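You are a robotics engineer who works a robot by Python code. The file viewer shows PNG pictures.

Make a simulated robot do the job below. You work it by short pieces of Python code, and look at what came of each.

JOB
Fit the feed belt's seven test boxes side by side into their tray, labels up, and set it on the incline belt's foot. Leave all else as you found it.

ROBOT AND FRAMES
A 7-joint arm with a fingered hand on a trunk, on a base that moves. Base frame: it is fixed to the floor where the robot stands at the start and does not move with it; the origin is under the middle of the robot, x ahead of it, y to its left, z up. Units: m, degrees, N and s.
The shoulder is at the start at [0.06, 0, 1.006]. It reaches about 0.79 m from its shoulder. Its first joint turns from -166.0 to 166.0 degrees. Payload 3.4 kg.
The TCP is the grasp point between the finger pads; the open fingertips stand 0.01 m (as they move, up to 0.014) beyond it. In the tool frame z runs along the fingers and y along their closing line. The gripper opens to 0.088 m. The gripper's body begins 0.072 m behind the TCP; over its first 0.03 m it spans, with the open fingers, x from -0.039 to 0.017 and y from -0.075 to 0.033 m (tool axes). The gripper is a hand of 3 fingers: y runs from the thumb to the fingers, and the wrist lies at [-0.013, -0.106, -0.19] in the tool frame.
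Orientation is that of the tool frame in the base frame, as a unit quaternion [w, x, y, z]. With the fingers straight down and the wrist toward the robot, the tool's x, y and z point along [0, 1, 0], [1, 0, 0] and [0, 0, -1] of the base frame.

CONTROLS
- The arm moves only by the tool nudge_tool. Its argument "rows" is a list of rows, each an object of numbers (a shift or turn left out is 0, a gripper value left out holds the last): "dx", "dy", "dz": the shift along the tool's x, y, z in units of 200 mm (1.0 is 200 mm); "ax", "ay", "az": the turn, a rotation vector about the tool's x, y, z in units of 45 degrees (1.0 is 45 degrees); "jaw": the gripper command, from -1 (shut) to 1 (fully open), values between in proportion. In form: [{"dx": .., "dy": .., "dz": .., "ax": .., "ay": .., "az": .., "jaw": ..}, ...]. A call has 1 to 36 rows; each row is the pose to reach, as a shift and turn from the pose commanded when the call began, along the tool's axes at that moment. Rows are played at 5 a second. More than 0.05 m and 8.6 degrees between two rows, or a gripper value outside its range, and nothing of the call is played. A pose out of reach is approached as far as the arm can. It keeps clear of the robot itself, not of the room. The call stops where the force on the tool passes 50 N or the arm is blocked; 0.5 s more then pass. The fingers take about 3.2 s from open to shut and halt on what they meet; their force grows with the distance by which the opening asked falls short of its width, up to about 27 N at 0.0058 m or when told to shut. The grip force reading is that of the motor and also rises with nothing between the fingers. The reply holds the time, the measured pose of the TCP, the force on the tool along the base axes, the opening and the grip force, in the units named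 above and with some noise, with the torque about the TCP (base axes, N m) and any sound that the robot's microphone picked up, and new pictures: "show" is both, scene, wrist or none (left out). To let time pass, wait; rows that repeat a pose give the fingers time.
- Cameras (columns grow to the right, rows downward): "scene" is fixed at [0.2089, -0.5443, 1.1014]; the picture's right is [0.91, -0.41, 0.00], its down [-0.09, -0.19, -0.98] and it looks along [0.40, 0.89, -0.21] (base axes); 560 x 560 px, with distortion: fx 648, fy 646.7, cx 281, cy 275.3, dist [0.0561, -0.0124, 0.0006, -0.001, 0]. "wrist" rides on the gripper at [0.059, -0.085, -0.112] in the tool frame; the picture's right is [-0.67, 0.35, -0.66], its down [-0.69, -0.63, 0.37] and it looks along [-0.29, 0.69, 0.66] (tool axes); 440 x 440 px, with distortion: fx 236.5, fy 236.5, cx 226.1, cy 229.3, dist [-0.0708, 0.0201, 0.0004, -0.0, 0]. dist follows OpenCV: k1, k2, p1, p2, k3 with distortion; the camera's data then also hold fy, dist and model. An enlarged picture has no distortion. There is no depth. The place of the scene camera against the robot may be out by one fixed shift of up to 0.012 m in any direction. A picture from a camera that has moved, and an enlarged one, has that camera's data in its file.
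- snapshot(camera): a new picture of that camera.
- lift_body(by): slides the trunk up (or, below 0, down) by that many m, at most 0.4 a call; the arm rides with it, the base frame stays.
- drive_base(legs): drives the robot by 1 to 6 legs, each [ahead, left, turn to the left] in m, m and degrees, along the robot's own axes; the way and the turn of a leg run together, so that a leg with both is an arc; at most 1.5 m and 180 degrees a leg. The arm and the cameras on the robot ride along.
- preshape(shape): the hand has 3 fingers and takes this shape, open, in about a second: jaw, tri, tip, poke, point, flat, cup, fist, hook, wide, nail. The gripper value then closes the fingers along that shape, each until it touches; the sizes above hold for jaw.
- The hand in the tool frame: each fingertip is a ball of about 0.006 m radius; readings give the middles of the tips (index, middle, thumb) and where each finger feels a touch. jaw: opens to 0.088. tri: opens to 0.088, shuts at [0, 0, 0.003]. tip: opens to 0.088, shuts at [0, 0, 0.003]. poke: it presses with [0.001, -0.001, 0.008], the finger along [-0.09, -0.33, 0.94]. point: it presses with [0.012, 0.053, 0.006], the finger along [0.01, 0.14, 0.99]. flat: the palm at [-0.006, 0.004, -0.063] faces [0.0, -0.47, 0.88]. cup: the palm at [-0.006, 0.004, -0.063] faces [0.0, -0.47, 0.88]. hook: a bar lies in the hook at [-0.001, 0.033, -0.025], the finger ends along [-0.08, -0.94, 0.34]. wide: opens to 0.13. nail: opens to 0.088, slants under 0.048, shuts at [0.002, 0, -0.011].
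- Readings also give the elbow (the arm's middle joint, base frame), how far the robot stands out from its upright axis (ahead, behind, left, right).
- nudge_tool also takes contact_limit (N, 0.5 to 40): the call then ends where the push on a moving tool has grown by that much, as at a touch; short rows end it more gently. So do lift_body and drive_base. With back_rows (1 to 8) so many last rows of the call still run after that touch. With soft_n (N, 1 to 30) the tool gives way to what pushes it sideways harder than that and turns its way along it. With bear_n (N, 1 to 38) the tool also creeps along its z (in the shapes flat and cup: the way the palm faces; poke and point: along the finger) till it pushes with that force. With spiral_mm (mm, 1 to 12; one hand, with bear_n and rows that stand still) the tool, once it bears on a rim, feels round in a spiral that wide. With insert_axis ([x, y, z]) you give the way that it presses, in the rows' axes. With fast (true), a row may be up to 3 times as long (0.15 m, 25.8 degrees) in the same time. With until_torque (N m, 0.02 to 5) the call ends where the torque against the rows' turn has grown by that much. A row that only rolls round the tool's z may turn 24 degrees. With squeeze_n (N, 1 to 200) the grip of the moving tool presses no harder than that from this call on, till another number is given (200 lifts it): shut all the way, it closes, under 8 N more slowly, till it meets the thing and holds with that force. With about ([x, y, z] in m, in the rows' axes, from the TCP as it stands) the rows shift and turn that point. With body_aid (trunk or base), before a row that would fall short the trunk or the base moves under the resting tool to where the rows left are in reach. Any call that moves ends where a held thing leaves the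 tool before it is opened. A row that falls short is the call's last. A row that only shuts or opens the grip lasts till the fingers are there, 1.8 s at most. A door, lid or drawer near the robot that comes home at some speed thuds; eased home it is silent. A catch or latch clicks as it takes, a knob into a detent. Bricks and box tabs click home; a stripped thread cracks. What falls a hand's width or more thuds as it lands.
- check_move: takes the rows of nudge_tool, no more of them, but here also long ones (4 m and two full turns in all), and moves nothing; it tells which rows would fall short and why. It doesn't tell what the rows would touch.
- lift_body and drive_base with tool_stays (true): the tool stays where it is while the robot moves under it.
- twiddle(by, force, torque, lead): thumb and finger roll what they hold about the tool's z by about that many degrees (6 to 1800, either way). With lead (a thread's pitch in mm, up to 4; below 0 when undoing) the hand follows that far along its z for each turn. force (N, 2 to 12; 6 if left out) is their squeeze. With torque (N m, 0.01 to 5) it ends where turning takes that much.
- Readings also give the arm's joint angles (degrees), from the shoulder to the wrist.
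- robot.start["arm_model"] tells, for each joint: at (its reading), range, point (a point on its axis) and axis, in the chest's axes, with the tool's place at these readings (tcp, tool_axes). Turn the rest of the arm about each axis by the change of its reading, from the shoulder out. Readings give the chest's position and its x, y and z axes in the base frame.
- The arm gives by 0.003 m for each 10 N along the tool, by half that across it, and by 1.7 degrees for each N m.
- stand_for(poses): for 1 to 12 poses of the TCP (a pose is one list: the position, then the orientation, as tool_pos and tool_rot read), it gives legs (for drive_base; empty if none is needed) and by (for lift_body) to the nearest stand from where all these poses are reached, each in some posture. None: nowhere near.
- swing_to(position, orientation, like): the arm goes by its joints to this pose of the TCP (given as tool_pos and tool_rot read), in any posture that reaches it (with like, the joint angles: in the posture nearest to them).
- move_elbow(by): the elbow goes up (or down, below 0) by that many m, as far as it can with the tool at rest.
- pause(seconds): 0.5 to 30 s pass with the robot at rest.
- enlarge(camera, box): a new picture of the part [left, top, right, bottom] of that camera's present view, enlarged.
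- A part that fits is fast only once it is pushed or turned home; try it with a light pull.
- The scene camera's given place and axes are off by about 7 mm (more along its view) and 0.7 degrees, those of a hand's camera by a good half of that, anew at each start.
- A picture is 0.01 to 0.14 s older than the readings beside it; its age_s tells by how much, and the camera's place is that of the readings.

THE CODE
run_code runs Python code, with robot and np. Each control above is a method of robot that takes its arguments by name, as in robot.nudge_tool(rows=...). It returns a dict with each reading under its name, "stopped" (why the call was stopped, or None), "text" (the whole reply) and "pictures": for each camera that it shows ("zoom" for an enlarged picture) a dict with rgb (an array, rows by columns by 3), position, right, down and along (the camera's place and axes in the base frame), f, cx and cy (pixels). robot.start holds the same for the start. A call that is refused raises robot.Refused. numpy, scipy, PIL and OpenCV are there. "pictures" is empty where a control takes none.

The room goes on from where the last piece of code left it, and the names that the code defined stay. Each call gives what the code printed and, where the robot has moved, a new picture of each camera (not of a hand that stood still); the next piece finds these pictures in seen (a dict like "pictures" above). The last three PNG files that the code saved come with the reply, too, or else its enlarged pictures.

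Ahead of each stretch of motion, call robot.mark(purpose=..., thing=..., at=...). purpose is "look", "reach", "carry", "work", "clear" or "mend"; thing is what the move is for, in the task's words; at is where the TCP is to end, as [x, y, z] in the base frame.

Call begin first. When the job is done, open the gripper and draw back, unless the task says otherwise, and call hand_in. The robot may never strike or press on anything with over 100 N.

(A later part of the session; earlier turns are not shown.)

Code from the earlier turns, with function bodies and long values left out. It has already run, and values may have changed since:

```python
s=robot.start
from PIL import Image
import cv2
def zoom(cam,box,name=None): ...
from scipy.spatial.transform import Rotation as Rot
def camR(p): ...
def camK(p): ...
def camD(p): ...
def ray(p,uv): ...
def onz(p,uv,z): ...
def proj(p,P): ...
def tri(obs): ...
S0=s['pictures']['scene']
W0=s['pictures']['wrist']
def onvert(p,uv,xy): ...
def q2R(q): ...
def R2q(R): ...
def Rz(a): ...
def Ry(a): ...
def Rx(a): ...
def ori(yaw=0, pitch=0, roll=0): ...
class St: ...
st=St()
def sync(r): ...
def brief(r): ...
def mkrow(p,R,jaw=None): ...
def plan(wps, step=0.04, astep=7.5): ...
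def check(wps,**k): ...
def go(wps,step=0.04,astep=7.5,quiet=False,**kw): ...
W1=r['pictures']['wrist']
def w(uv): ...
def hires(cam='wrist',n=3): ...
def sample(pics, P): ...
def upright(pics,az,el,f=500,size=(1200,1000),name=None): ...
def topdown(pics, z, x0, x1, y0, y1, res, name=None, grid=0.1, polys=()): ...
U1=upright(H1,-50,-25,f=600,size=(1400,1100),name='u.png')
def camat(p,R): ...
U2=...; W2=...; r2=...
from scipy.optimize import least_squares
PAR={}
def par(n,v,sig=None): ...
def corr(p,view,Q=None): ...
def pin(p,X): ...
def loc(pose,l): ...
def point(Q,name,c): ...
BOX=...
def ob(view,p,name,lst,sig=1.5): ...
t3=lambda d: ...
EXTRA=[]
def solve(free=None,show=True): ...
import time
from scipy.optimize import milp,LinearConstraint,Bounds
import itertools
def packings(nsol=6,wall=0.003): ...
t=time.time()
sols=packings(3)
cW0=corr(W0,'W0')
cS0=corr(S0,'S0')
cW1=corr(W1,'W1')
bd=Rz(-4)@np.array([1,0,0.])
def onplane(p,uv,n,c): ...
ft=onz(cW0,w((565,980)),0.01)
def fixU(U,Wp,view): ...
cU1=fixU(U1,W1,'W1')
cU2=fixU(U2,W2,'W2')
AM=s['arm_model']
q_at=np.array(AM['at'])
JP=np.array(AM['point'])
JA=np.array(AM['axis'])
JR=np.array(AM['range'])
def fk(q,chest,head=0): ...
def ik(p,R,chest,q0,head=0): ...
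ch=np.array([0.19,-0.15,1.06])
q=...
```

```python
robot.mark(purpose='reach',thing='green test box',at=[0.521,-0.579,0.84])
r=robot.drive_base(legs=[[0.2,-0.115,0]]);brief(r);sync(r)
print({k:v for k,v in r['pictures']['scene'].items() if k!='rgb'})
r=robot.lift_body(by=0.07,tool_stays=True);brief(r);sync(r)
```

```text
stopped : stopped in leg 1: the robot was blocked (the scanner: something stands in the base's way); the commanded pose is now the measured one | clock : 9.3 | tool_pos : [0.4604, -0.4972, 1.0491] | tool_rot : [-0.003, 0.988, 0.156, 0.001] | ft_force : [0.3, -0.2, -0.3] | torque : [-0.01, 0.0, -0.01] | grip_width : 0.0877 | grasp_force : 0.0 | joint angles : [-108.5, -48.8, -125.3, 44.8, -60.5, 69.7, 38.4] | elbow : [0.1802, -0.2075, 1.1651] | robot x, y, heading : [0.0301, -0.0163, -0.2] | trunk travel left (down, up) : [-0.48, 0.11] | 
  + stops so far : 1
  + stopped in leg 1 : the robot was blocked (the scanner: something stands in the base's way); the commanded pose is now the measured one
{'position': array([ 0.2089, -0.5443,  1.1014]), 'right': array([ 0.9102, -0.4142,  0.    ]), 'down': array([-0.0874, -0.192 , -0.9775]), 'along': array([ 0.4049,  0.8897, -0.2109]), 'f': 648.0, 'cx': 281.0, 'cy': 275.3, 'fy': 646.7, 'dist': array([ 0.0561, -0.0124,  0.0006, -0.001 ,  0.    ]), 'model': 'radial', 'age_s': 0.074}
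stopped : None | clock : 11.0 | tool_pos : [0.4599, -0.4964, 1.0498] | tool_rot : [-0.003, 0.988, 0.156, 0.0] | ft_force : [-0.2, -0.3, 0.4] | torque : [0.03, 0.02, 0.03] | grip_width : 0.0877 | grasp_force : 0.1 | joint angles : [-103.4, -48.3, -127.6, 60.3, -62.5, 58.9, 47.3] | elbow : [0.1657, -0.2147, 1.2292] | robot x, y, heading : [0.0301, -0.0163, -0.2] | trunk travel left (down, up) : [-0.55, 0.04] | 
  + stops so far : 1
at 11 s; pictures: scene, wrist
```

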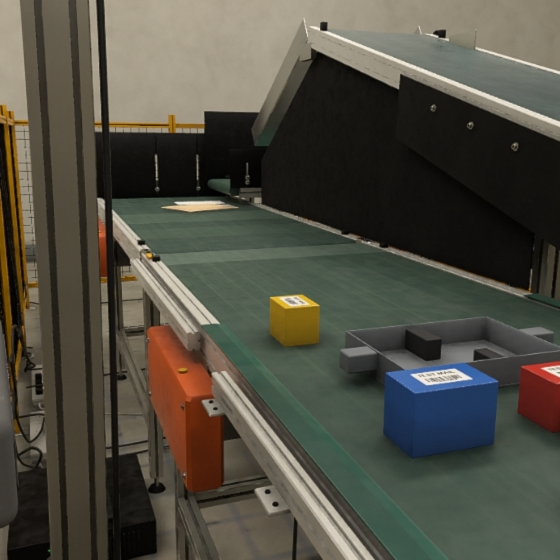

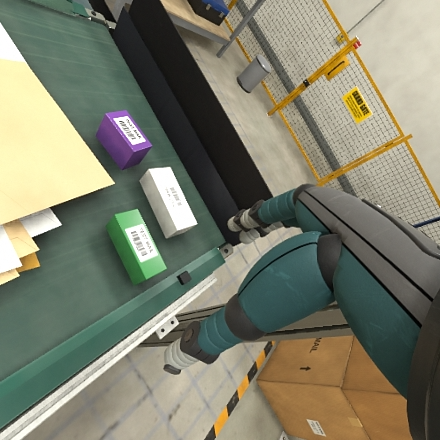

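```python
W3=seen['wrist']
ZW3={k:zoom('wrist',b) for k,b in dict(purple=[86,101,162,177],white=[128,161,208,241],green=[96,205,176,285]).items()}
r=robot.drive_base(legs=[[0,-0.11,0],[0.17,0,0]]);brief(r);sync(r)
```

```text
stopped : None | clock : 13.6 | tool_pos : [0.6303, -0.608, 1.0492] | tool_rot : [-0.003, 0.988, 0.156, 0.0] | ft_force : [-0.6, -0.3, -1.0] | torque : [0.0, 0.04, 0.03] | grip_width : 0.0877 | grasp_force : 0.1 | joint angles : [-103.5, -48.4, -127.5, 59.9, -62.4, 59.0, 47.1] | elbow : [0.3356, -0.3231, 1.2316] | robot x, y, heading : [0.2, -0.125, -0.1] | trunk travel left (down, up) : [-0.548, 0.042] | 
  + stops so far : 1
at 14 s; pictures: scene, wrist, 051_zoom.png, 052_zoom.png, 053_zoom.png
```

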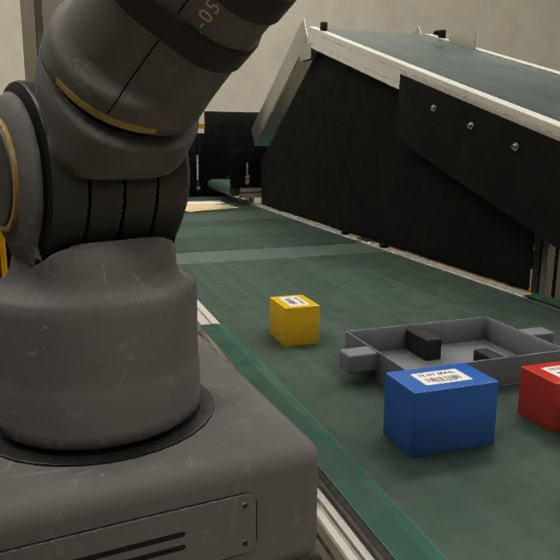

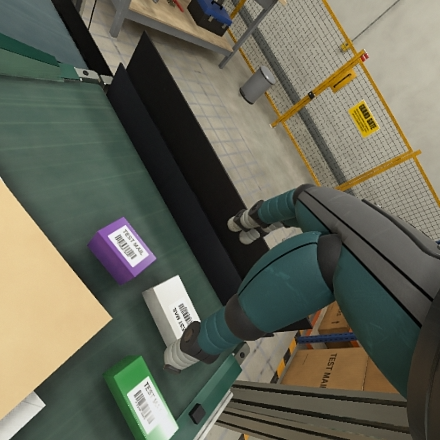

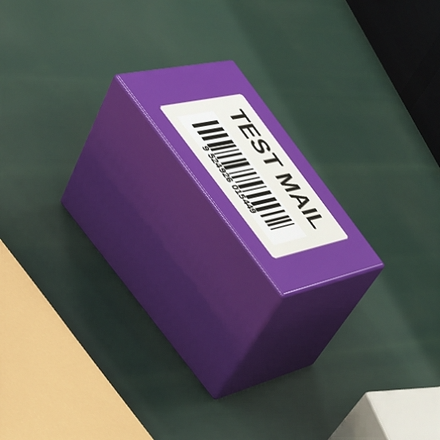

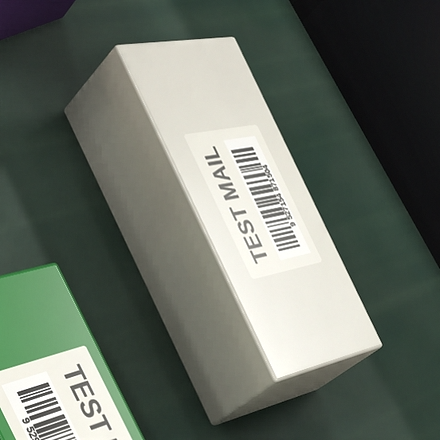

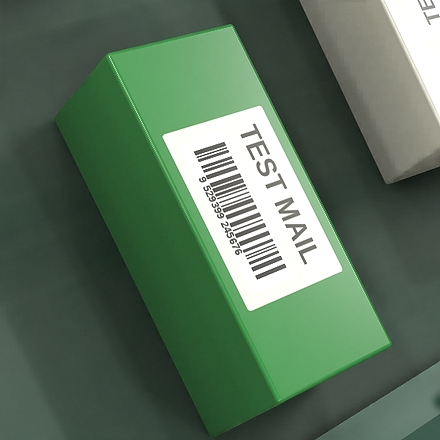

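```python
C8=[(a,b,c) for a in(-1,1) for b in(-1,1) for c in(0,1)]
def corners(name,Q=None): return np.array([point(Q or PAR,name,c) for c in C8])
def zoomon(cam,full,view,pts,margin=6):
    uv=proj(corr(full,view),pts);S=440 if cam=='wrist' else 560
    uv=np.clip(uv,0,S);lo=uv.min(0)-margin;hi=uv.max(0)+margin;L=int(min(S,max((hi-lo).max(),S/6+1)));c=(lo+hi)/2
    a=np.clip(np.round(c-L/2),0,S-L).astype(int)
    return zoom(cam,[int(a[0]),int(a[1]),int(a[0]+L),int(a[1]+L)])
ob('W3',ZW3['purple'],'purple',{'++t':(115,74),'+-t':(232,59),'--t':(385,266),'-+t':(281,296),'++b':(61,202),'-+b':(215,399),'--b':(314,364)})
ob('W3',ZW3['white'],'white',{'++t':(115,44),'+-t':(235,36),'--t':(383,346),'-+t':(275,382),'++b':(64,111),'-+b':(213,425)})
ob('W3',ZW3['green'],'green',{'++t':(108,53),'+-t':(232,24),'--t':(392,344),'-+t':(277,403),'++b':(55,119),'-+b':(212,438)})
W4=seen['wrist'];r4=r
ZW4={k:zoomon('wrist',W4,'W4',corners(k)) for k in ['purple','white','green']}
Image.fromarray(np.hstack([ZW4[k]['rgb'] for k in ZW4])).save('z1.png')
H4=[W4]+hires();U4=upright(H4,-85,-25,f=600,size=(1400,1000),name='u.png')
```

```text
at 14 s; pictures: z1.png, u.png
```

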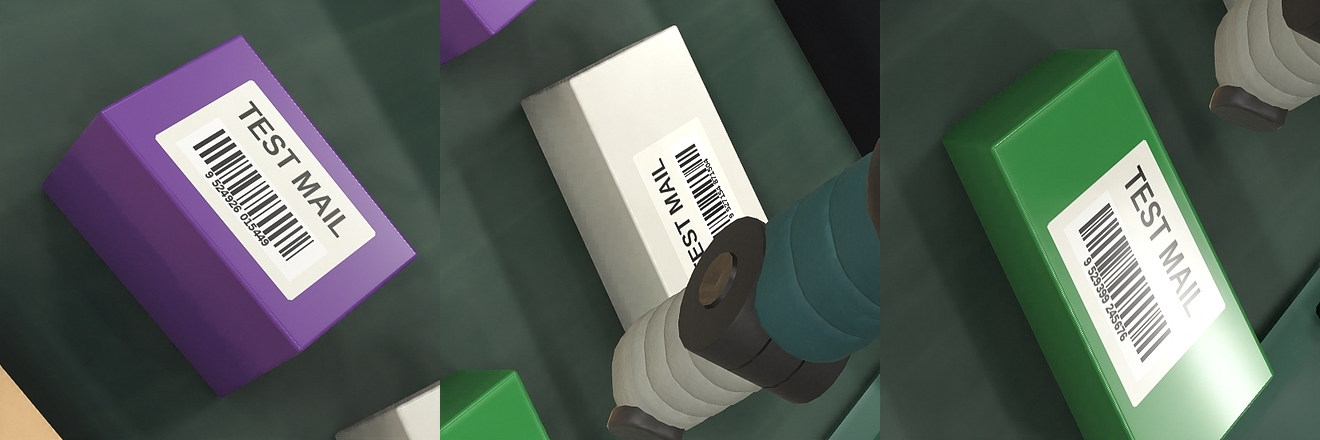

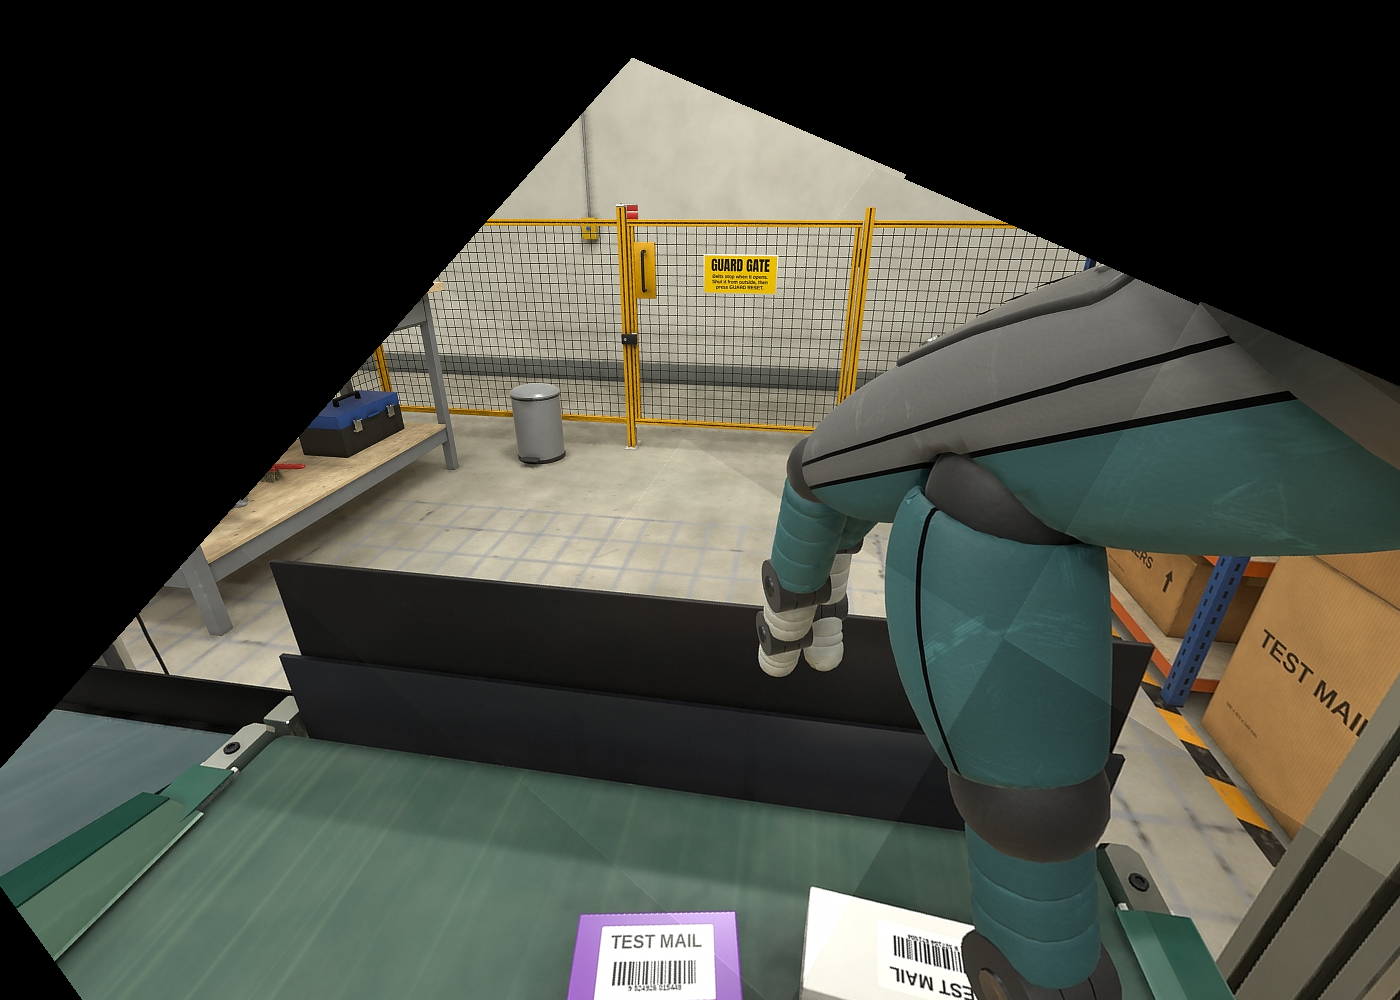

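```python
par('W4',np.zeros(6),[.002]*3+[.15]*3)
ob('W4',ZW4['purple'],'purple',{'++t':(102,110),'+-t':(241,35),'--t':(417,254),'-+t':(300,352),'++b':(41,187),'-+b':(222,397)})
ob('W4',ZW4['white'],'white',{'++t':(127,80),'+-t':(236,24),'++b':(80,101)})
ob('W4',ZW4['green'],'green',{'++t':(112,147),'+-t':(236,49),'--t':(394,376),'++b':(62,139),'+-b':(177,49)})
solve()
```

```text
scene [-0.0042  0.0028 -0.0054 -0.0743 -0.3401 -0.39  ] +- [0.0025 0.0039 0.0027 0.1258 0.2636 0.109 ]
wrist [ 0.0016 -0.0015  0.0018  0.0047 -0.1623 -0.0968] +- [0.003  0.003  0.003  0.193  0.1395 0.1772]
zb [0.8026] +- [0.0041]
p_yellow [ 0.5985  0.2884 -4.1853] +- [0.0044 0.0043 0.4615]
d_yellow [0.0525 0.0674 0.0572] +- [0.0004 0.0011 0.0004]
p_blue [ 0.5927 -0.0622 -4.1501] +- [0.0033 0.0029 0.3213]
d_blue [0.0919 0.0552 0.0649] +- [0.0005 0.0004 0.0004]
p_red [ 0.7531 -0.0731 -3.905 ] +- [0.0039 0.0035 0.3377]
d_red [0.0839 0.0523 0.0525] +- [0.0008 0.0004 0.0004]
p_orange [ 0.748  -0.1432 -4.0076] +- [0.0039 0.0034 0.4143]
d_orange [0.0617 0.0424 0.0487] +- [0.0008 0.0004 0.0008]
p_green [ 0.5201 -0.5803 -7.3281] +- [0.0029 0.0028 0.2808]
d_green [0.1021 0.0371 0.0452] +- [0.0006 0.0003 0.0006]
p_white [ 0.5649 -0.6838 -8.9582] +- [0.0032 0.0032 0.3   ]
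d_white [0.1196 0.0475 0.0409] +- [0.0007 0.0004 0.0004]
p_purple [ 0.6947 -0.6657  6.2328] +- [0.0036 0.0036 0.3004]
d_purple [0.0752 0.0419 0.0573] +- [0.0004 0.0003 0.0004]
p_tray [ 0.7351  0.0987 -4.102 ] +- [0.0041 0.0037 0.2641]
d_tray [0.2279 0.1569 0.0372 0.0034 0.0034] +- [0.0012 0.001  0.0006 0.0005 0.0006]
blkA [-0.0117  0.0223  0.0543  0.0326] +- [0.0005 0.0006 0.0007 0.0006]
blkB [0.0221 0.0189 0.0447 0.0323] +- [0.0007 0.0009 0.001  0.0006]
lug [0.0393 0.0254 0.0145 0.0366] +- [0.0007 0.0011 0.0007 0.0007]
W1 [ 0.      0.0001  0.0001  0.0214 -0.0159 -0.0691] +- [0.0007 0.0007 0.0007 0.0935 0.0961 0.1141]
W2 [-0.      0.0001 -0.0001 -0.0012 -0.025   0.044 ] +- [0.0006 0.0006 0.0006 0.0897 0.0908 0.087 ]
W0 [ 0.     -0.0002 -0.0001  0.0191  0.0499  0.0079] +- [0.0007 0.0007 0.0007 0.1027 0.1049 0.1124]
W3 [ 0.     -0.      0.0003 -0.04   -0.0349  0.0149] +- [0.0006 0.0006 0.0006 0.0921 0.0919 0.0857]
W4 [ 0.      0.     -0.0021  0.0012  0.019  -0.013 ] +- [0.0011 0.0013 0.0012 0.1245 0.1244 0.1024]
bad S0 red (-1, -1, 0) [-5.4733 -0.2974]
rms 0.530619480352097
at 14 s; pictures: none, as the robot has not moved
```

```python
def tipsW(r):
    R=q2R(r['tool_rot']);return np.array(r['fingertips'])@R.T+np.array(r['tool_pos'])
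def drawtips(p,view,r,sc=2):
    c=corr(p,view);im=cv2.resize(p['rgb'],None,fx=sc,fy=sc,interpolation=cv2.INTER_CUBIC)
    for T in tipsW(r):
        d=T-c['position'];d/=np.linalg.norm(d);a=np.cross(d,[0,0,1.]);a/=np.linalg.norm(a);b=np.cross(d,a)
        pts=[T+0.006*(np.cos(t)*a+np.sin(t)*b) for t in np.linspace(0,6.283,30)]
        uv=(proj(c,pts)+.5)*sc-.5
        cv2.polylines(im,[np.round(uv*16).astype(np.int32)],True,(255,0,255),1,cv2.LINE_AA,4)
    return im
zt=zoom('wrist',[140,190,340,390])
Image.fromarray(drawtips(zt,'W4',r4)).save('z1.png')
Image.fromarray(drawtips(S0,'S0',s,6)[900:1900,0:900]).save('z2.png')
print(r4['fingertips'])
```

```text
[[0.0042, 0.0494, 0.0015], [-0.0092, 0.0496, 0.0024], [-0.0005, -0.0499, 0.0018]]
at 14 s; pictures: z1.png, z2.png
```

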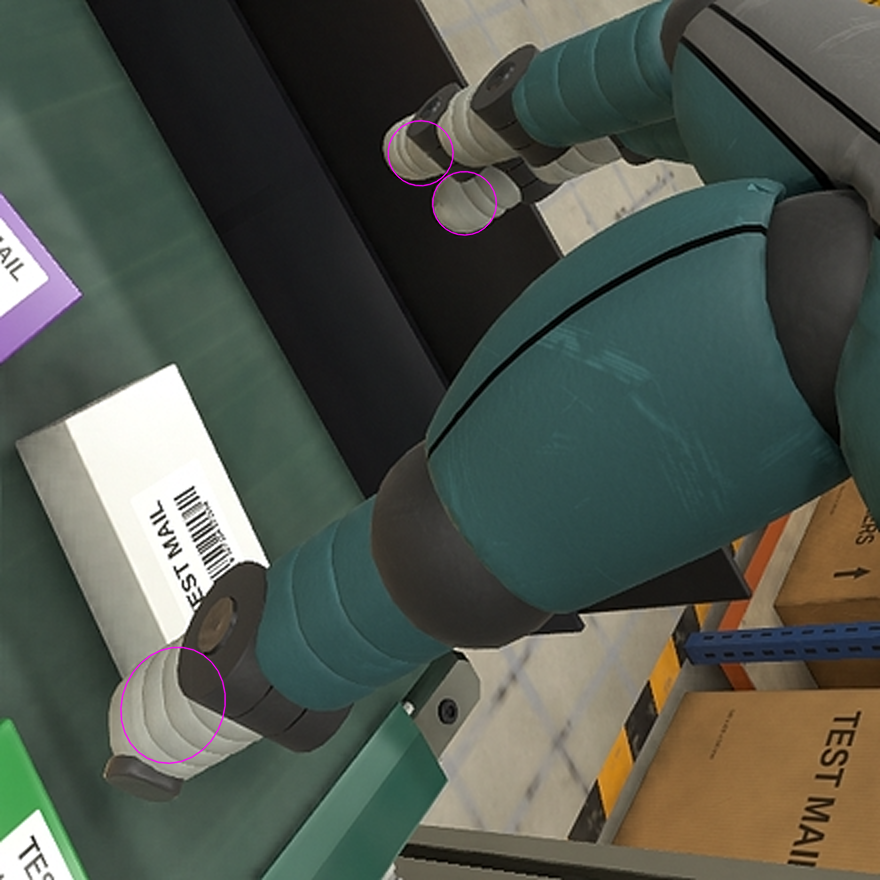

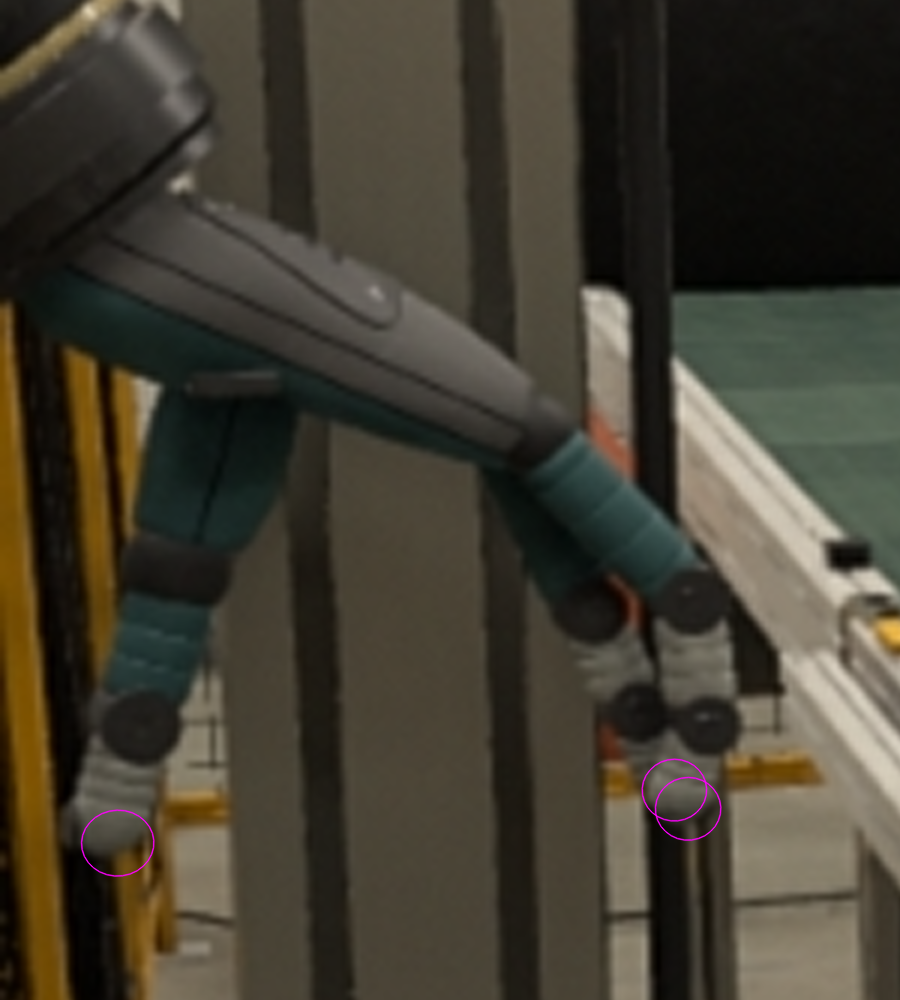

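```python
def tipcon(p,view,r,i,uv,sig):
    p={k:v for k,v in p.items() if k!='rgb'};T=tipsW(r)[i]
    return lambda Q:(pin(corr(p,view,Q),T)[0]-np.array(uv))/sig
EXTRA+= [tipcon(zt,'W_',r4,0,(208,76),3),tipcon(zt,'W_',r4,1,(232,101),3),tipcon(zt,'W_',r4,2,(83,358),8)]
def J(wd): return 2*wd/0.088-1
g=PAR['p_green'];wp=[([g[0],g[1],0.905],ori(g[2]-90),J(0.060))]
c=check(wp)
if 'every row' in c['text']:
    r=go(wp,show='wrist');W5=r['pictures']['wrist'];r5=r
    ZW5={k:zoomon('wrist',W5,'W5',corners(k)) for k in ['white','green']}
    Image.fromarray(cv2.resize(np.hstack([ZW5[k]['rgb'] for k in ZW5]),None,fx=1.5,fy=1.5,interpolation=cv2.INTER_CUBIC)).save('z1.png');print(r['fingertips'])
```

```text
5 every row is in reach
fingertips at the last pose, as now bent (base frame): [[0.519, -0.629, 0.904], [0.505, -0.628, 0.903], [0.527, -0.53, 0.904]]
stopped : None | clock : 15.1 | tool_pos : [0.5199, -0.5796, 0.9043] | tool_rot : [0.0, 0.998, -0.063, 0.003] | ft_force : [0.7, 0.5, 0.4] | torque : [0.01, 0.0, -0.01] | grip_width : 0.058 | grasp_force : 0.2 | joint angles : [-87.2, -47.7, -127.1, 96.4, -87.9, 55.1, 97.6] | elbow : [0.2759, -0.3329, 1.2316] | robot x, y, heading : [0.1999, -0.1251, -0.1] | trunk travel left (down, up) : [-0.548, 0.042] | 
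  + joints allow a turn about the tool's z of : [80.0, -140.0]
  + stops so far : 1
err [-0.0002  0.0007 -0.0007] 0.36
[[0.0046, 0.0317, 0.0034], [-0.0086, 0.0344, 0.003], [-0.0004, -0.0332, 0.0039]]
at 15 s; pictures: scene, wrist, z1.png
```

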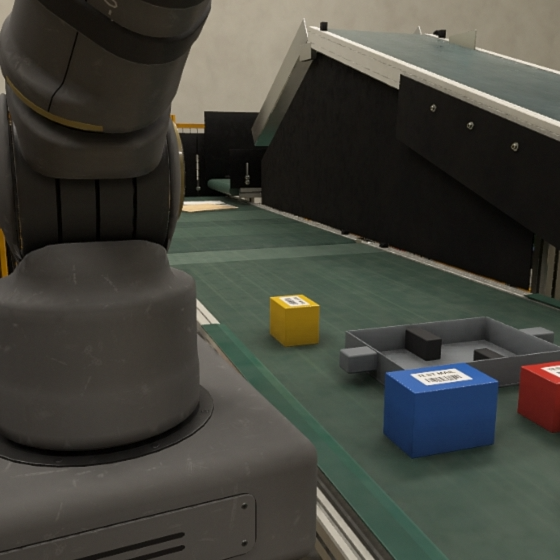

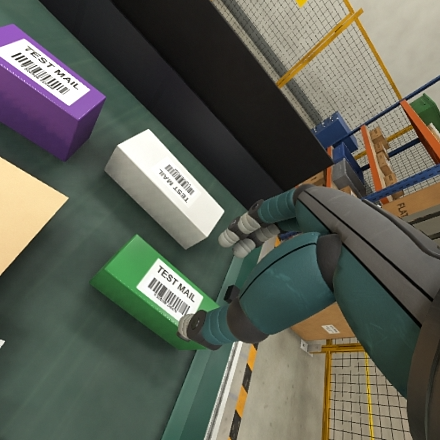

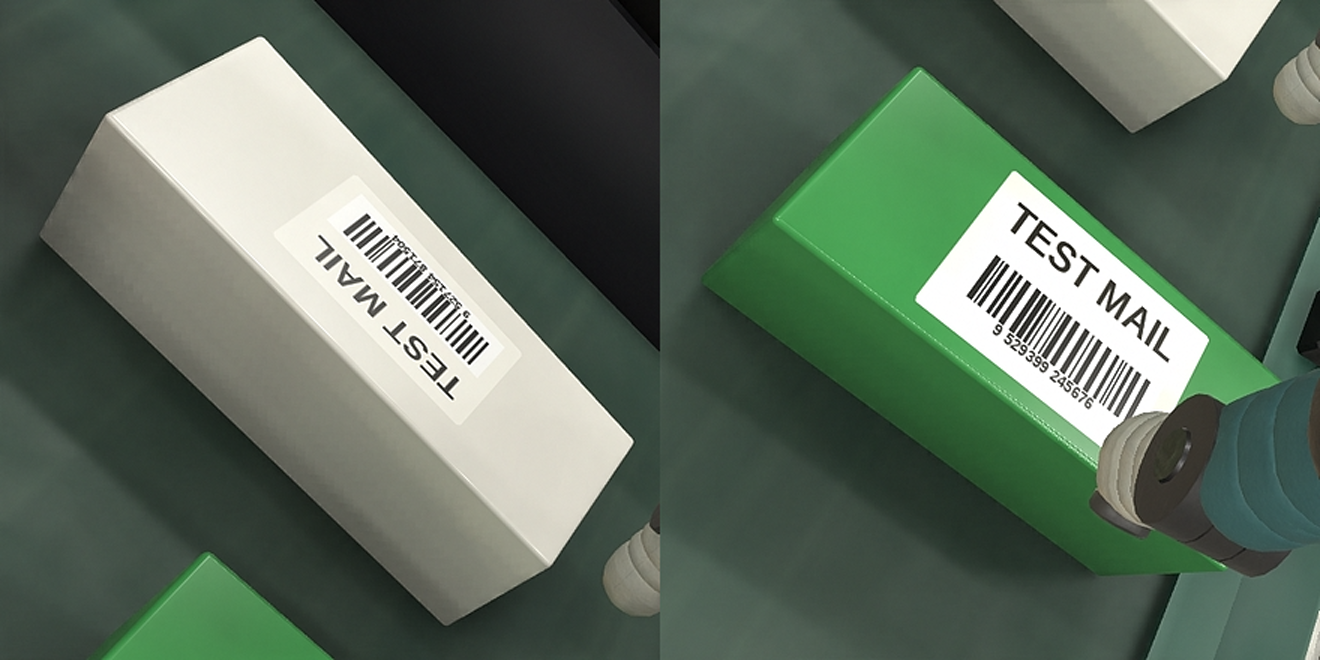

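```python
def sc(d,f,ox=0,oy=0): return {k:((v[0]-ox+.5)/f-.5,(v[1]-oy+.5)/f-.5) for k,v in d.items()}
ob('W5',ZW5['white'],'white',sc({'++t':(106,116),'+-t':(262,35),'--t':(635,441),'-+t':(550,567),'++b':(39,236),'-+b':(446,627)},1.5))
ob('W5',ZW5['green'],'green',sc({'++t':(774,218),'+-t':(919,65),'++b':(701,281),'-+b':(1099,576)},1.5,660))
solve()
```

```text
scene [-0.0046  0.0026 -0.0056 -0.0791 -0.2888 -0.3763] +- [0.0019 0.0023 0.0022 0.1253 0.2072 0.103 ]
wrist [ 0.002  -0.0016  0.0017 -0.0659 -0.1418 -0.0728] +- [0.0008 0.0008 0.0019 0.1541 0.1209 0.1431]
zb [0.803] +- [0.0017]
p_yellow [ 0.5986  0.2878 -4.2371] +- [0.0027 0.003  0.4304]
d_yellow [0.0525 0.0673 0.0572] +- [0.0004 0.0011 0.0003]
p_blue [ 0.5926 -0.0626 -4.2131] +- [0.0016 0.0016 0.2708]
d_blue [0.0918 0.0552 0.0648] +- [0.0004 0.0004 0.0003]
p_red [ 0.7528 -0.0738 -3.9765] +- [0.0019 0.002  0.2834]
d_red [0.0838 0.0523 0.0525] +- [0.0007 0.0003 0.0004]
p_orange [ 0.7476 -0.1439 -4.0729] +- [0.0019 0.0019 0.3737]
d_orange [0.0616 0.0424 0.0487] +- [0.0008 0.0004 0.0008]
p_green [ 0.5193 -0.5806 -7.383 ] +- [0.0009 0.0014 0.2236]
d_green [0.1021 0.0371 0.0453] +- [0.0004 0.0003 0.0005]
p_white [ 0.5639 -0.6841 -8.9611] +- [0.0012 0.0017 0.2397]
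d_white [0.1195 0.0475 0.041 ] +- [0.0005 0.0004 0.0004]
p_purple [ 0.6937 -0.6662  6.1757] +- [0.0014 0.002  0.2585]
d_purple [0.0751 0.0419 0.0573] +- [0.0004 0.0003 0.0004]
p_tray [ 0.7349  0.098  -4.1617] +- [0.0022 0.0021 0.2102]
d_tray [0.2278 0.1568 0.0372 0.0034 0.0034] +- [0.001  0.0009 0.0006 0.0005 0.0006]
blkA [-0.0117  0.0223  0.0543  0.0326] +- [0.0005 0.0006 0.0006 0.0006]
blkB [0.0221 0.0189 0.0447 0.0323] +- [0.0007 0.0009 0.001  0.0006]
lug [0.0392 0.0254 0.0145 0.0367] +- [0.0006 0.0011 0.0007 0.0006]
W1 [ 0.      0.0001  0.0002  0.0193 -0.0197 -0.0696] +- [0.0006 0.0006 0.0007 0.0866 0.0874 0.1123]
W2 [ 0.0001  0.0001 -0.0001 -0.0136 -0.0026  0.0377] +- [0.0006 0.0006 0.0006 0.0835 0.0851 0.0825]
W0 [ 0.     -0.0002 -0.0001  0.0316  0.0517  0.0073] +- [0.0007 0.0007 0.0007 0.1011 0.099  0.1117]
W3 [ 0.0001  0.      0.0004 -0.0554 -0.0105  0.0078] +- [0.0006 0.0006 0.0006 0.086  0.0857 0.0812]
W4 [ 0.0003  0.0003 -0.0017 -0.0031  0.028  -0.0117] +- [0.001  0.0011 0.0009 0.1217 0.1228 0.0998]
W5 [-0.0002 -0.     -0.0003  0.0034 -0.0493  0.0142] +- [0.0006 0.0006 0.0006 0.1006 0.106  0.0955]
bad S0 red (-1, -1, 0) [-5.4984 -0.2526]
rms 0.5159817746460303
at 15 s; pictures: none, as the robot has not moved
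```

```python
def top(k): return PAR['zb'][0]+PAR['d_'+k][2]
def extra(r):
    print('tips',r['fingertips'])
g=PAR['p_green']
r=go([([g[0],g[1],top('green')+0.01],ori(g[2]-90),None,0.025),([g[0],g[1],top('green')-0.004],None,None,0.008)])
r=go([(None,None,-1)],squeeze_n=10,show='wrist');print(r['text'])
```

```text
stopped : None | clock : 16.8 | tool_pos : [0.5202, -0.581, 0.8444] | tool_rot : [-0.001, 0.998, -0.064, 0.002] | ft_force : [0.1, 0.1, -0.5] | torque : [-0.01, 0.01, 0.0] | grip_width : 0.0584 | grasp_force : 0.0 | joint angles : [-87.6, -58.0, -127.6, 95.9, -99.9, 56.2, 104.6] | elbow : [0.2763, -0.3619, 1.195] | robot x, y, heading : [0.1999, -0.1251, -0.1] | trunk travel left (down, up) : [-0.548, 0.042] | 
  + joints allow a turn about the tool's z of : [80.0, -50.0]
  + stops so far : 1
err [ 0.0009 -0.0004  0.0001] 0.26
stopped : None | clock : 18.5 | tool_pos : [0.5202, -0.5809, 0.8446] | tool_rot : [-0.001, 0.998, -0.063, 0.002] | ft_force : [-0.5, -0.7, 0.4] | torque : [0.01, -0.01, -0.02] | grip_width : 0.0331 | grasp_force : 10.0 | joint angles : [-87.6, -58.0, -127.6, 95.9, -99.9, 56.2, 104.6] | elbow : [0.2763, -0.3619, 1.195] | robot x, y, heading : [0.1999, -0.1251, -0.1] | trunk travel left (down, up) : [-0.548, 0.042] | 
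  + mean force : [-0.06, -0.17, -0.05]
  + touch : [[0.0047, 0.0177, 0.0027], [-0.0088, 0.0178, 0.0027], [0.0001, -0.0197, 0.0019]]
  + joints allow a turn about the tool's z of : [80.0, -50.0]
  + stops so far : 1
err [ 0.0009 -0.0003  0.0003] 0.3
clock: 18.5
tool_pos: [0.5202, -0.5809, 0.8446]
tool_rot: [-0.001, 0.998, -0.063, 0.002]
ft_force: [-0.5, -0.7, 0.4]
mean force: [-0.06, -0.17, -0.05]
torque: [0.01, -0.01, -0.02]
grip_width: 0.0331
grasp_force: 10.0
shape: jaw
fingertips: [[0.0052, 0.0227, 0.0023], [-0.0097, 0.0223, 0.0023], [0.0, -0.0234, 0.0017]]
touch: [[0.0047, 0.0177, 0.0027], [-0.0088, 0.0178, 0.0027], [0.0001, -0.0197, 0.0019]]
joint angles: [-87.6, -58.0, -127.6, 95.9, -99.9, 56.2, 104.6]
elbow: [0.2763, -0.3619, 1.195]
joints allow a turn about the tool's z of: [80.0, -50.0]
trunk travel left (down, up): [-0.548, 0.042]
robot x, y, heading: [0.1999, -0.1251, -0.1]
stands out: [0.41, 0.273, 0.279, 0.505]
chest position: [0.1991, -0.1283, 1.0755]
chest axes: [[1.0, 0.0, 0.0006], [0.0, 1.0, 0.0003], [-0.0006, -0.0003, 1.0]]
stops so far: 1
at 19 s; pictures: scene, wrist
```

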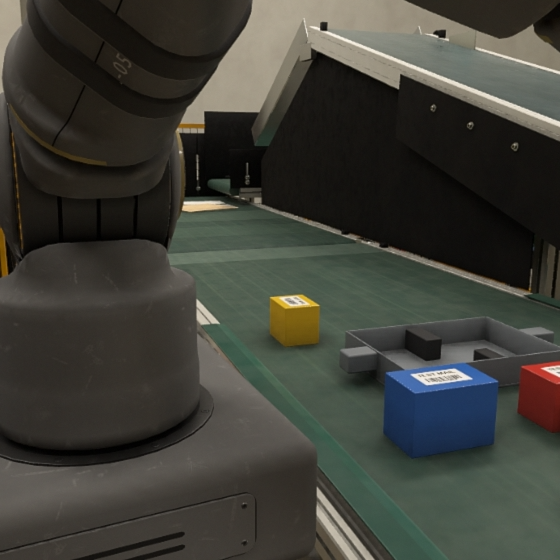

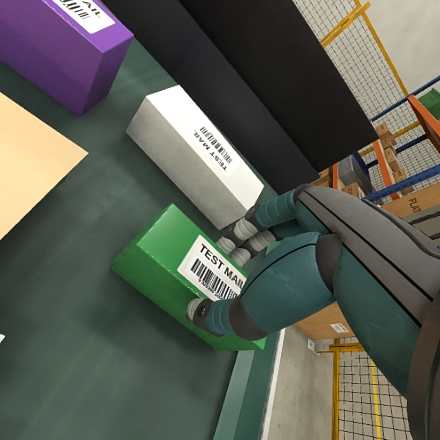

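```python
names=list(BOX);x=sols[0]
SLOT={k:np.array([x[i]-111,x[7+i]-75.4])/1000 for i,k in enumerate(names)};print(SLOT)
def slot(k,z,tr='p_tray'): return loc(PAR[tr],[*SLOT[k],z])
ty=PAR['p_tray'][2]
wp=[([g[0],g[1],0.87],None,None,0.013),([g[0]+0.003,g[1]+0.01,0.92],None,None,0.03),([0.54,-0.53,0.95],ori(-90),None),(slot('green',0.945)-[0.03,0.06,0],ori(ty-7),None),(slot('green',0.92),ori(ty),None),(slot('green',0.897),None,None,0.015)]
c=check(wp)
if 'every row' in c['text']:
    robot.mark(purpose='carry',thing='green test box',at=slot('green',0.851).tolist())
    r=go(wp,show='both');W6=r['pictures']['wrist'];r6=r
    Image.fromarray(W6['rgb']).resize((1100,1100),Image.LANCZOS).save('w.png')
```

```text
{'yellow': array([0.0353, 0.047 ]), 'blue': array([-0.0812, -0.0273]), 'red': array([-0.0669,  0.0469]), 'orange': array([-0.0206, -0.0521]), 'green': array([0.0898, 0.0215]), 'white': array([ 0.0082, -0.005 ]), 'purple': array([ 0.0712, -0.0525])}
26 would fall short: row 23, 24, 25, 26 (row 23: joint 1, 2 at its end (1 is at the shoulder); short by 0.003 m and 0.0 degrees; another posture of the arm reaches the last pose; with body_aid the robot looks for a place from which the rows are in reach)
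fingertips at the last pose, as now bent (base frame): [[0.848, 0.117, 0.894], [0.847, 0.103, 0.894], [0.802, 0.115, 0.895]]
at 19 s; pictures: scene, wrist
```

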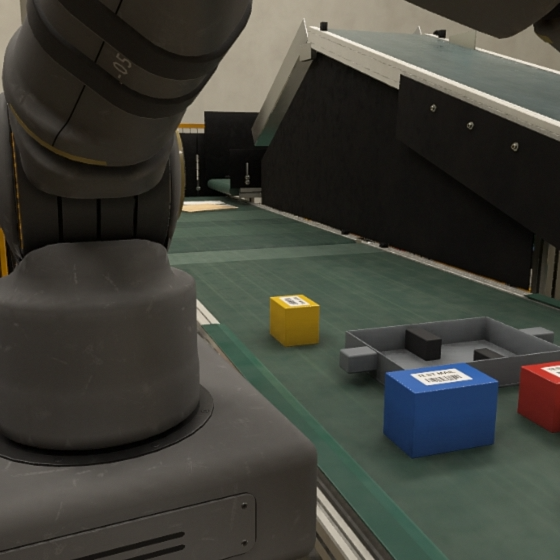

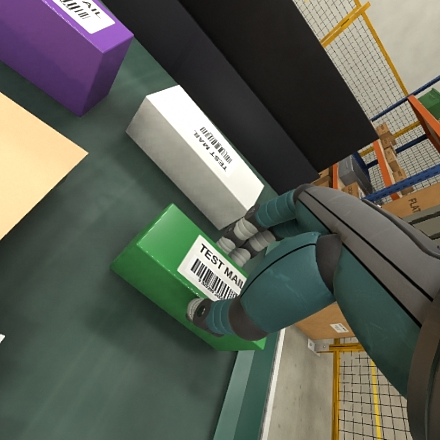

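```python
ch=np.array(r['chest position'])
def ikn(p,R,q0,chest=None,head=0):
    chest=ch if chest is None else chest
    q0=np.array(q0,float)
    def f(q):
        a,B,_=fk(q,chest,head)
        return np.concatenate([(a-p)*1000,Rot.from_matrix(R.T@B).as_rotvec(degrees=True)*5,(q-q0)*0.02])
    o=least_squares(f,np.clip(q0,JR[:,0]+1,JR[:,1]-1),bounds=(JR[:,0],JR[:,1]))
    return np.round(o.x,1),round(float(np.linalg.norm(o.fun[:6])),1)
pa=np.array([0.58,-0.36,1.0]);pb=np.array([0.74,0.02,1.0])
qa,e=ikn(pa,ori(-60),[-90,-20,-100,115,-60,45,80]);print(qa,e)
for like in ([-38,30,-18,90,-9,41,41],[-60,40,-45,90,-25,45,45]):
    qb,e=ikn(pb,ori(-15),like);print(qb,e)
    for t in np.linspace(0,1,7):
        p,R,pts=fk(qa+(qb-qa)*t,ch);print(p,round(np.degrees(np.arccos(-R[2,2])),1),pts[3])
```

```text
[ -93.1    6.  -124.4  127.8  -29.9   25.8   53.6] 0.0
[-46.7  21.7 -27.4  99.1 -22.6  33.6  54.4] 0.0
code26:16: RuntimeWarning: invalid value encountered in arccos
  p,R,pts=fk(qa+(qb-qa)*t,ch);print(p,round(np.degrees(np.arccos(-R[2,2])),1),pts[3])
[ 0.5804 -0.3595  0.9999] nan [ 0.2879 -0.1197  1.3368]
[ 0.631  -0.3195  1.0264] 4.0 [ 0.2948 -0.1035  1.3349]
[ 0.6744 -0.2665  1.0414] 6.6 [ 0.3042 -0.0882  1.3315]
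[ 0.7087 -0.2031  1.0437] 7.6 [ 0.3155 -0.0745  1.3267]
[ 0.7319 -0.1323  1.0346] 6.9 [ 0.3285 -0.0631  1.3207]
[ 0.7423 -0.057   1.0179] 4.4 [ 0.3425 -0.0546  1.3138]
[0.7397 0.0204 0.9998] nan [ 0.3571 -0.0494  1.3065]
[-56.9  24.4 -40.3  99.1 -12.3  32.4  47.1] 0.0
[ 0.5804 -0.3595  0.9999] nan [ 0.2879 -0.1197  1.3368]
[ 0.6308 -0.3198  1.029 ] 4.0 [ 0.2937 -0.1017  1.3349]
[ 0.6742 -0.2669  1.0468] 6.5 [ 0.3017 -0.0842  1.3312]
[ 0.7085 -0.2035  1.0514] 7.6 [ 0.3117 -0.0678  1.326 ]
[ 0.7319 -0.1327  1.043 ] 6.8 [ 0.3235 -0.0533  1.3192]
[ 0.7427 -0.0575  1.0243] 4.3 [ 0.3365 -0.041   1.3112]
[0.7398 0.0195 0.9998] nan [ 0.3505 -0.0313  1.3022]
at 19 s; pictures: none, as the robot has not moved
```

```python
robot.mark(purpose='carry',thing='green test box',at=slot('green',0.851).tolist())
r=go([([g[0],g[1],0.87],None,None,0.013),([g[0]+0.003,g[1]+0.01,0.92],None,None,0.03),([0.535,-0.53,0.96],ori(-90),None),(pa,ori(-60),None)])
if not r['stopped'] and r['grip_width']>0.03:
    r=robot.swing_to(position=pb.tolist(),orientation=R2q(ori(-15)),like=[-35,20,-15,99,-22,34,50]);brief(r);sync(r)
    st.p=pb.copy();st.R=ori(-15)
    wp=[(slot('green',0.93),ori(ty),None),(slot('green',0.897),None,None,0.018)]
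    c=check(wp)
    if 'every row' in c['text'] and not r['stopped']:
        r=go(wp,show='both');W6=r['pictures']['wrist'];r6=r
        Image.fromarray(W6['rgb']).resize((1100,1100),Image.LANCZOS).save('w.png')
```

```text
stopped : None | clock : 21.3 | tool_pos : [0.5793, -0.3595, 1.0014] | tool_rot : [0.003, 0.965, 0.261, 0.001] | ft_force : [0.6, -0.1, -0.3] | torque : [-0.04, -0.02, -0.02] | grip_width : 0.0336 | grasp_force : 10.1 | joint angles : [-59.8, -31.3, -78.0, 127.8, -76.4, 51.9, 83.5] | elbow : [0.2223, -0.258, 1.3001] | robot x, y, heading : [0.1999, -0.1251, -0.1] | trunk travel left (down, up) : [-0.548, 0.042] | 
  + touch : [[0.0051, 0.0175, 0.0033], [-0.0096, 0.0177, 0.0025], [-0.0006, -0.0196, 0.0015]]
  + joints allow a turn about the tool's z of : [130.0, -220.0]
  + stops so far : 1
err [-0.0007  0.0005  0.0014] 0.45
stopped : None | clock : 23.8 | tool_pos : [0.7399, 0.0212, 0.9998] | tool_rot : [0.002, 0.794, 0.608, -0.002] | ft_force : [-0.8, 0.1, 0.0] | torque : [0.01, 0.02, -0.02] | grip_width : 0.0336 | grasp_force : 9.5 | joint angles : [-41.6, 21.0, -21.4, 98.7, -26.4, 34.7, 56.7] | elbow : [0.3595, -0.0557, 1.3029] | robot x, y, heading : [0.1999, -0.1251, -0.1] | trunk travel left (down, up) : [-0.548, 0.042] | 
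  + touch : [[0.0047, 0.0178, 0.0035], [-0.0088, 0.0178, 0.0031], [0.0002, -0.0201, 0.0024]]
  + stops so far : 1
6 every row is in reach
fingertips at the last pose, as now bent (base frame): [[0.847, 0.116, 0.894], [0.847, 0.102, 0.894], [0.802, 0.115, 0.895]]
stopped : None | clock : 26.3 | tool_pos : [0.8264, 0.1133, 0.8974] | tool_rot : [-0.001, 0.733, 0.68, 0.001] | ft_force : [-0.3, 0.2, -0.3] | torque : [0.02, -0.02, -0.01] | grip_width : 0.0336 | grasp_force : 10.3 | joint angles : [-34.2, 52.9, -12.1, 66.3, -19.3, 31.4, 47.8] | elbow : [0.4512, -0.0056, 1.2017] | robot x, y, heading : [0.1999, -0.1251, -0.1] | trunk travel left (down, up) : [-0.548, 0.042] | 
  + touch : [[0.0053, 0.0188, 0.0026], [-0.0092, 0.0182, 0.0026], [0.0014, -0.0198, 0.0021]]
  + joints allow a turn about the tool's z of : [40.0, -80.0]
  + stops so far : 1
err [0.0004 0.0004 0.0004] 0.21
at 26 s; pictures: scene, wrist, w.png
```

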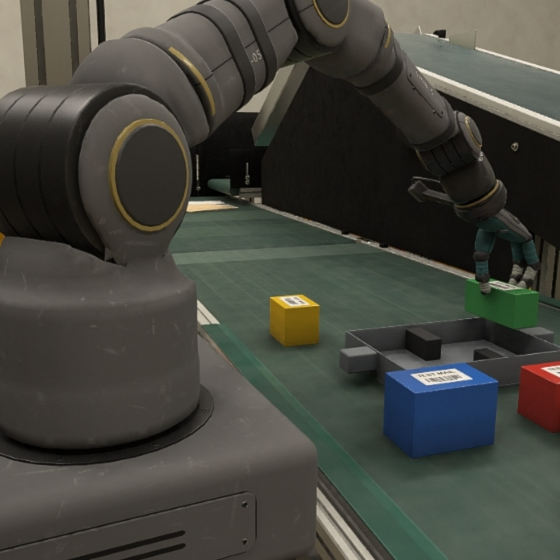

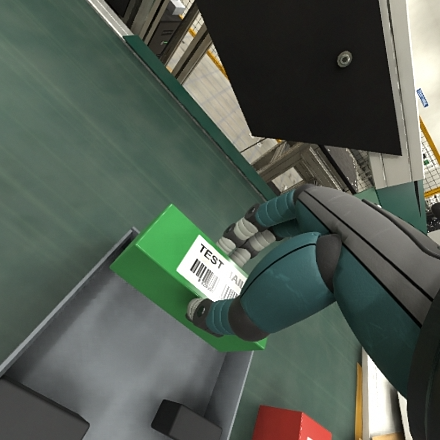

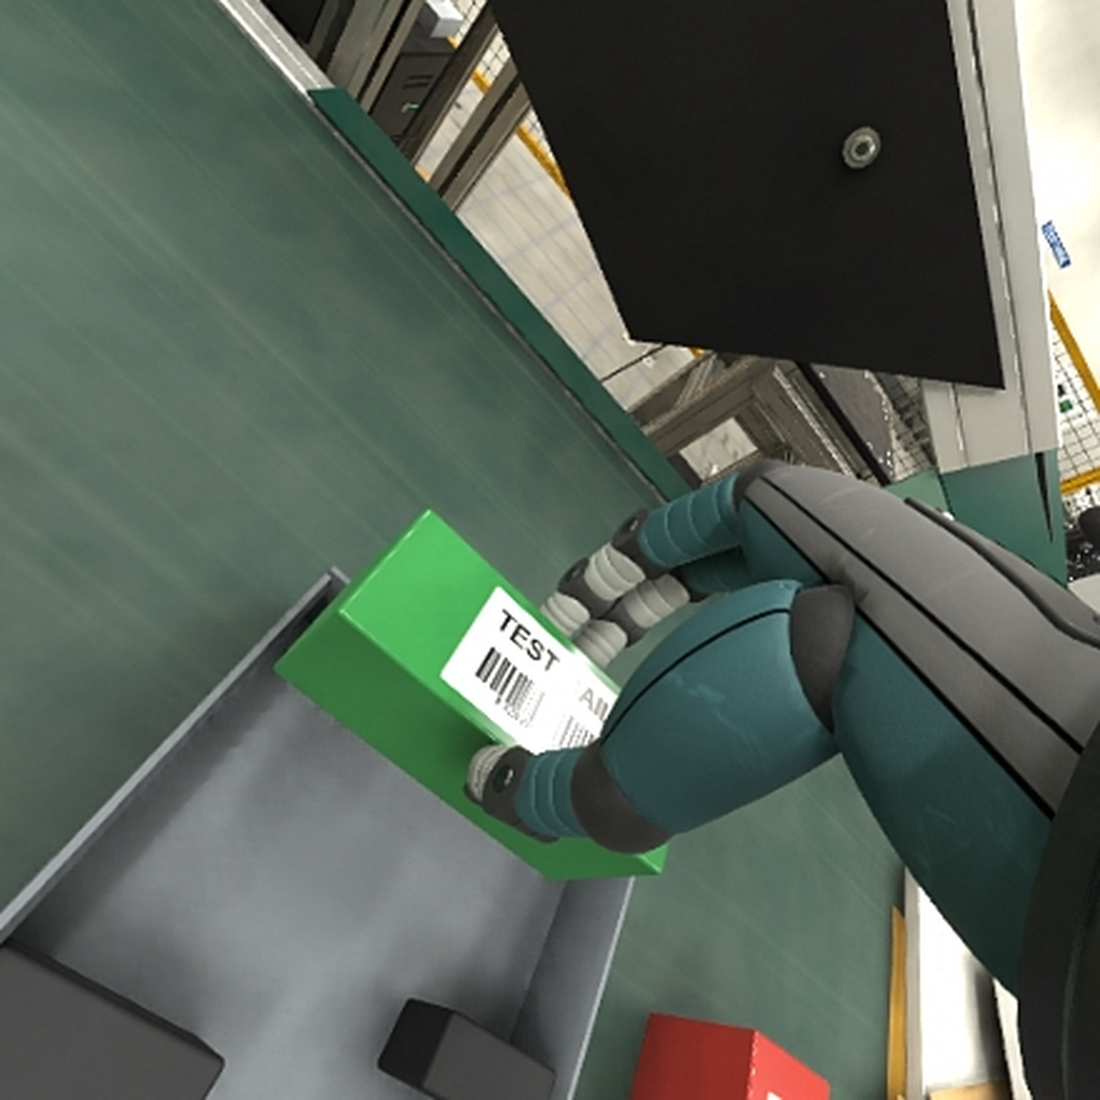

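```python
_point0=point
def point(Q,name,c):
    base,_,tag=name.partition('@')
    if base in BOX and tag.startswith('h'):
        d=Q['d_'+base];p=Q['p_'+name]
        l=np.array([c[0]*d[0]/2,c[1]*d[1]/2,(c[2]-1)*d[2]])
        v=loc([0,0,p[2]],l)
        return cv2.Rodrigues(np.radians([p[4],p[5],0.]))[0]@v+np.array([p[0],p[1],p[3]])
    return _point0(Q,name,c)
def held(name,r,yaw):
    p=r['tool_pos'];par('p_'+name,[p[0],p[1],yaw,p[2]+0.004,0,0],[.01,.01,5,.01,3,3])
def mont(ps,name,f=1.5,cols=2):
    ims=[cv2.resize(p['rgb'],(660,660),interpolation=cv2.INTER_CUBIC) for p in ps]
    while len(ims)%cols: ims.append(np.zeros_like(ims[0]))
    Image.fromarray(np.vstack([np.hstack(ims[i:i+cols]) for i in range(0,len(ims),cols)])).save(name)
def obm(M,name,d,sig=1.5,cols=2):
    # d in montage pixels; M=[(view,pic),...]
    for c,uv in (d.items() if isinstance(d,dict) else d):
        i=int(uv[0]//660)+cols*int(uv[1]//660);view,p=M[i];f=660/p['rgb'].shape[0]
        ob(view,p,name,{c:((uv[0]%660+.5)/f-.5,(uv[1]%660+.5)/f-.5)},sig)
def obl(M,name,a,b,uvs,sig=1.5,cols=2):
    cc=lambda c:({'+':1,'-':-1}[c[0]],{'+':1,'-':-1}[c[1]],{'t':1,'b':0}[c[2]])
    for uv in uvs:
        i=int(uv[0]//660)+cols*int(uv[1]//660);view,p=M[i];f=660/p['rgb'].shape[0]
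        if view[0]=='W' and view not in PAR: par(view,np.zeros(6),[.0007]*3+[.12]*3)
        u=np.array([(uv[0]%660+.5)/f-.5,(uv[1]%660+.5)/f-.5]);pp={k:v for k,v in p.items() if k!='rgb'}
        def e(Q,u=u,pp=pp,view=view):
            c=corr(pp,view,Q);R=camR(c);A=(point(Q,name,cc(a))-c['position'])@R;B=(point(Q,name,cc(b))-c['position'])@R
            n=np.cross(A,B);return (n@[u[0]-c['cx'],u[1]-c['cy'],c['f']])/np.hypot(n[0],n[1])/sig
        EXTRA.append(e)
held('green@h6',r6,ty+90)
M6=[('W6',zoom('wrist',[95,190,215,310])),('W6',zoom('wrist',[145,310,275,440])),('W6',zoom('wrist',[0,310,130,440])),('S',zoom('scene',[450,265,560,375]))]
mont([m[1] for m in M6],'m.png')
```

```text
at 26 s; pictures: m.png
```

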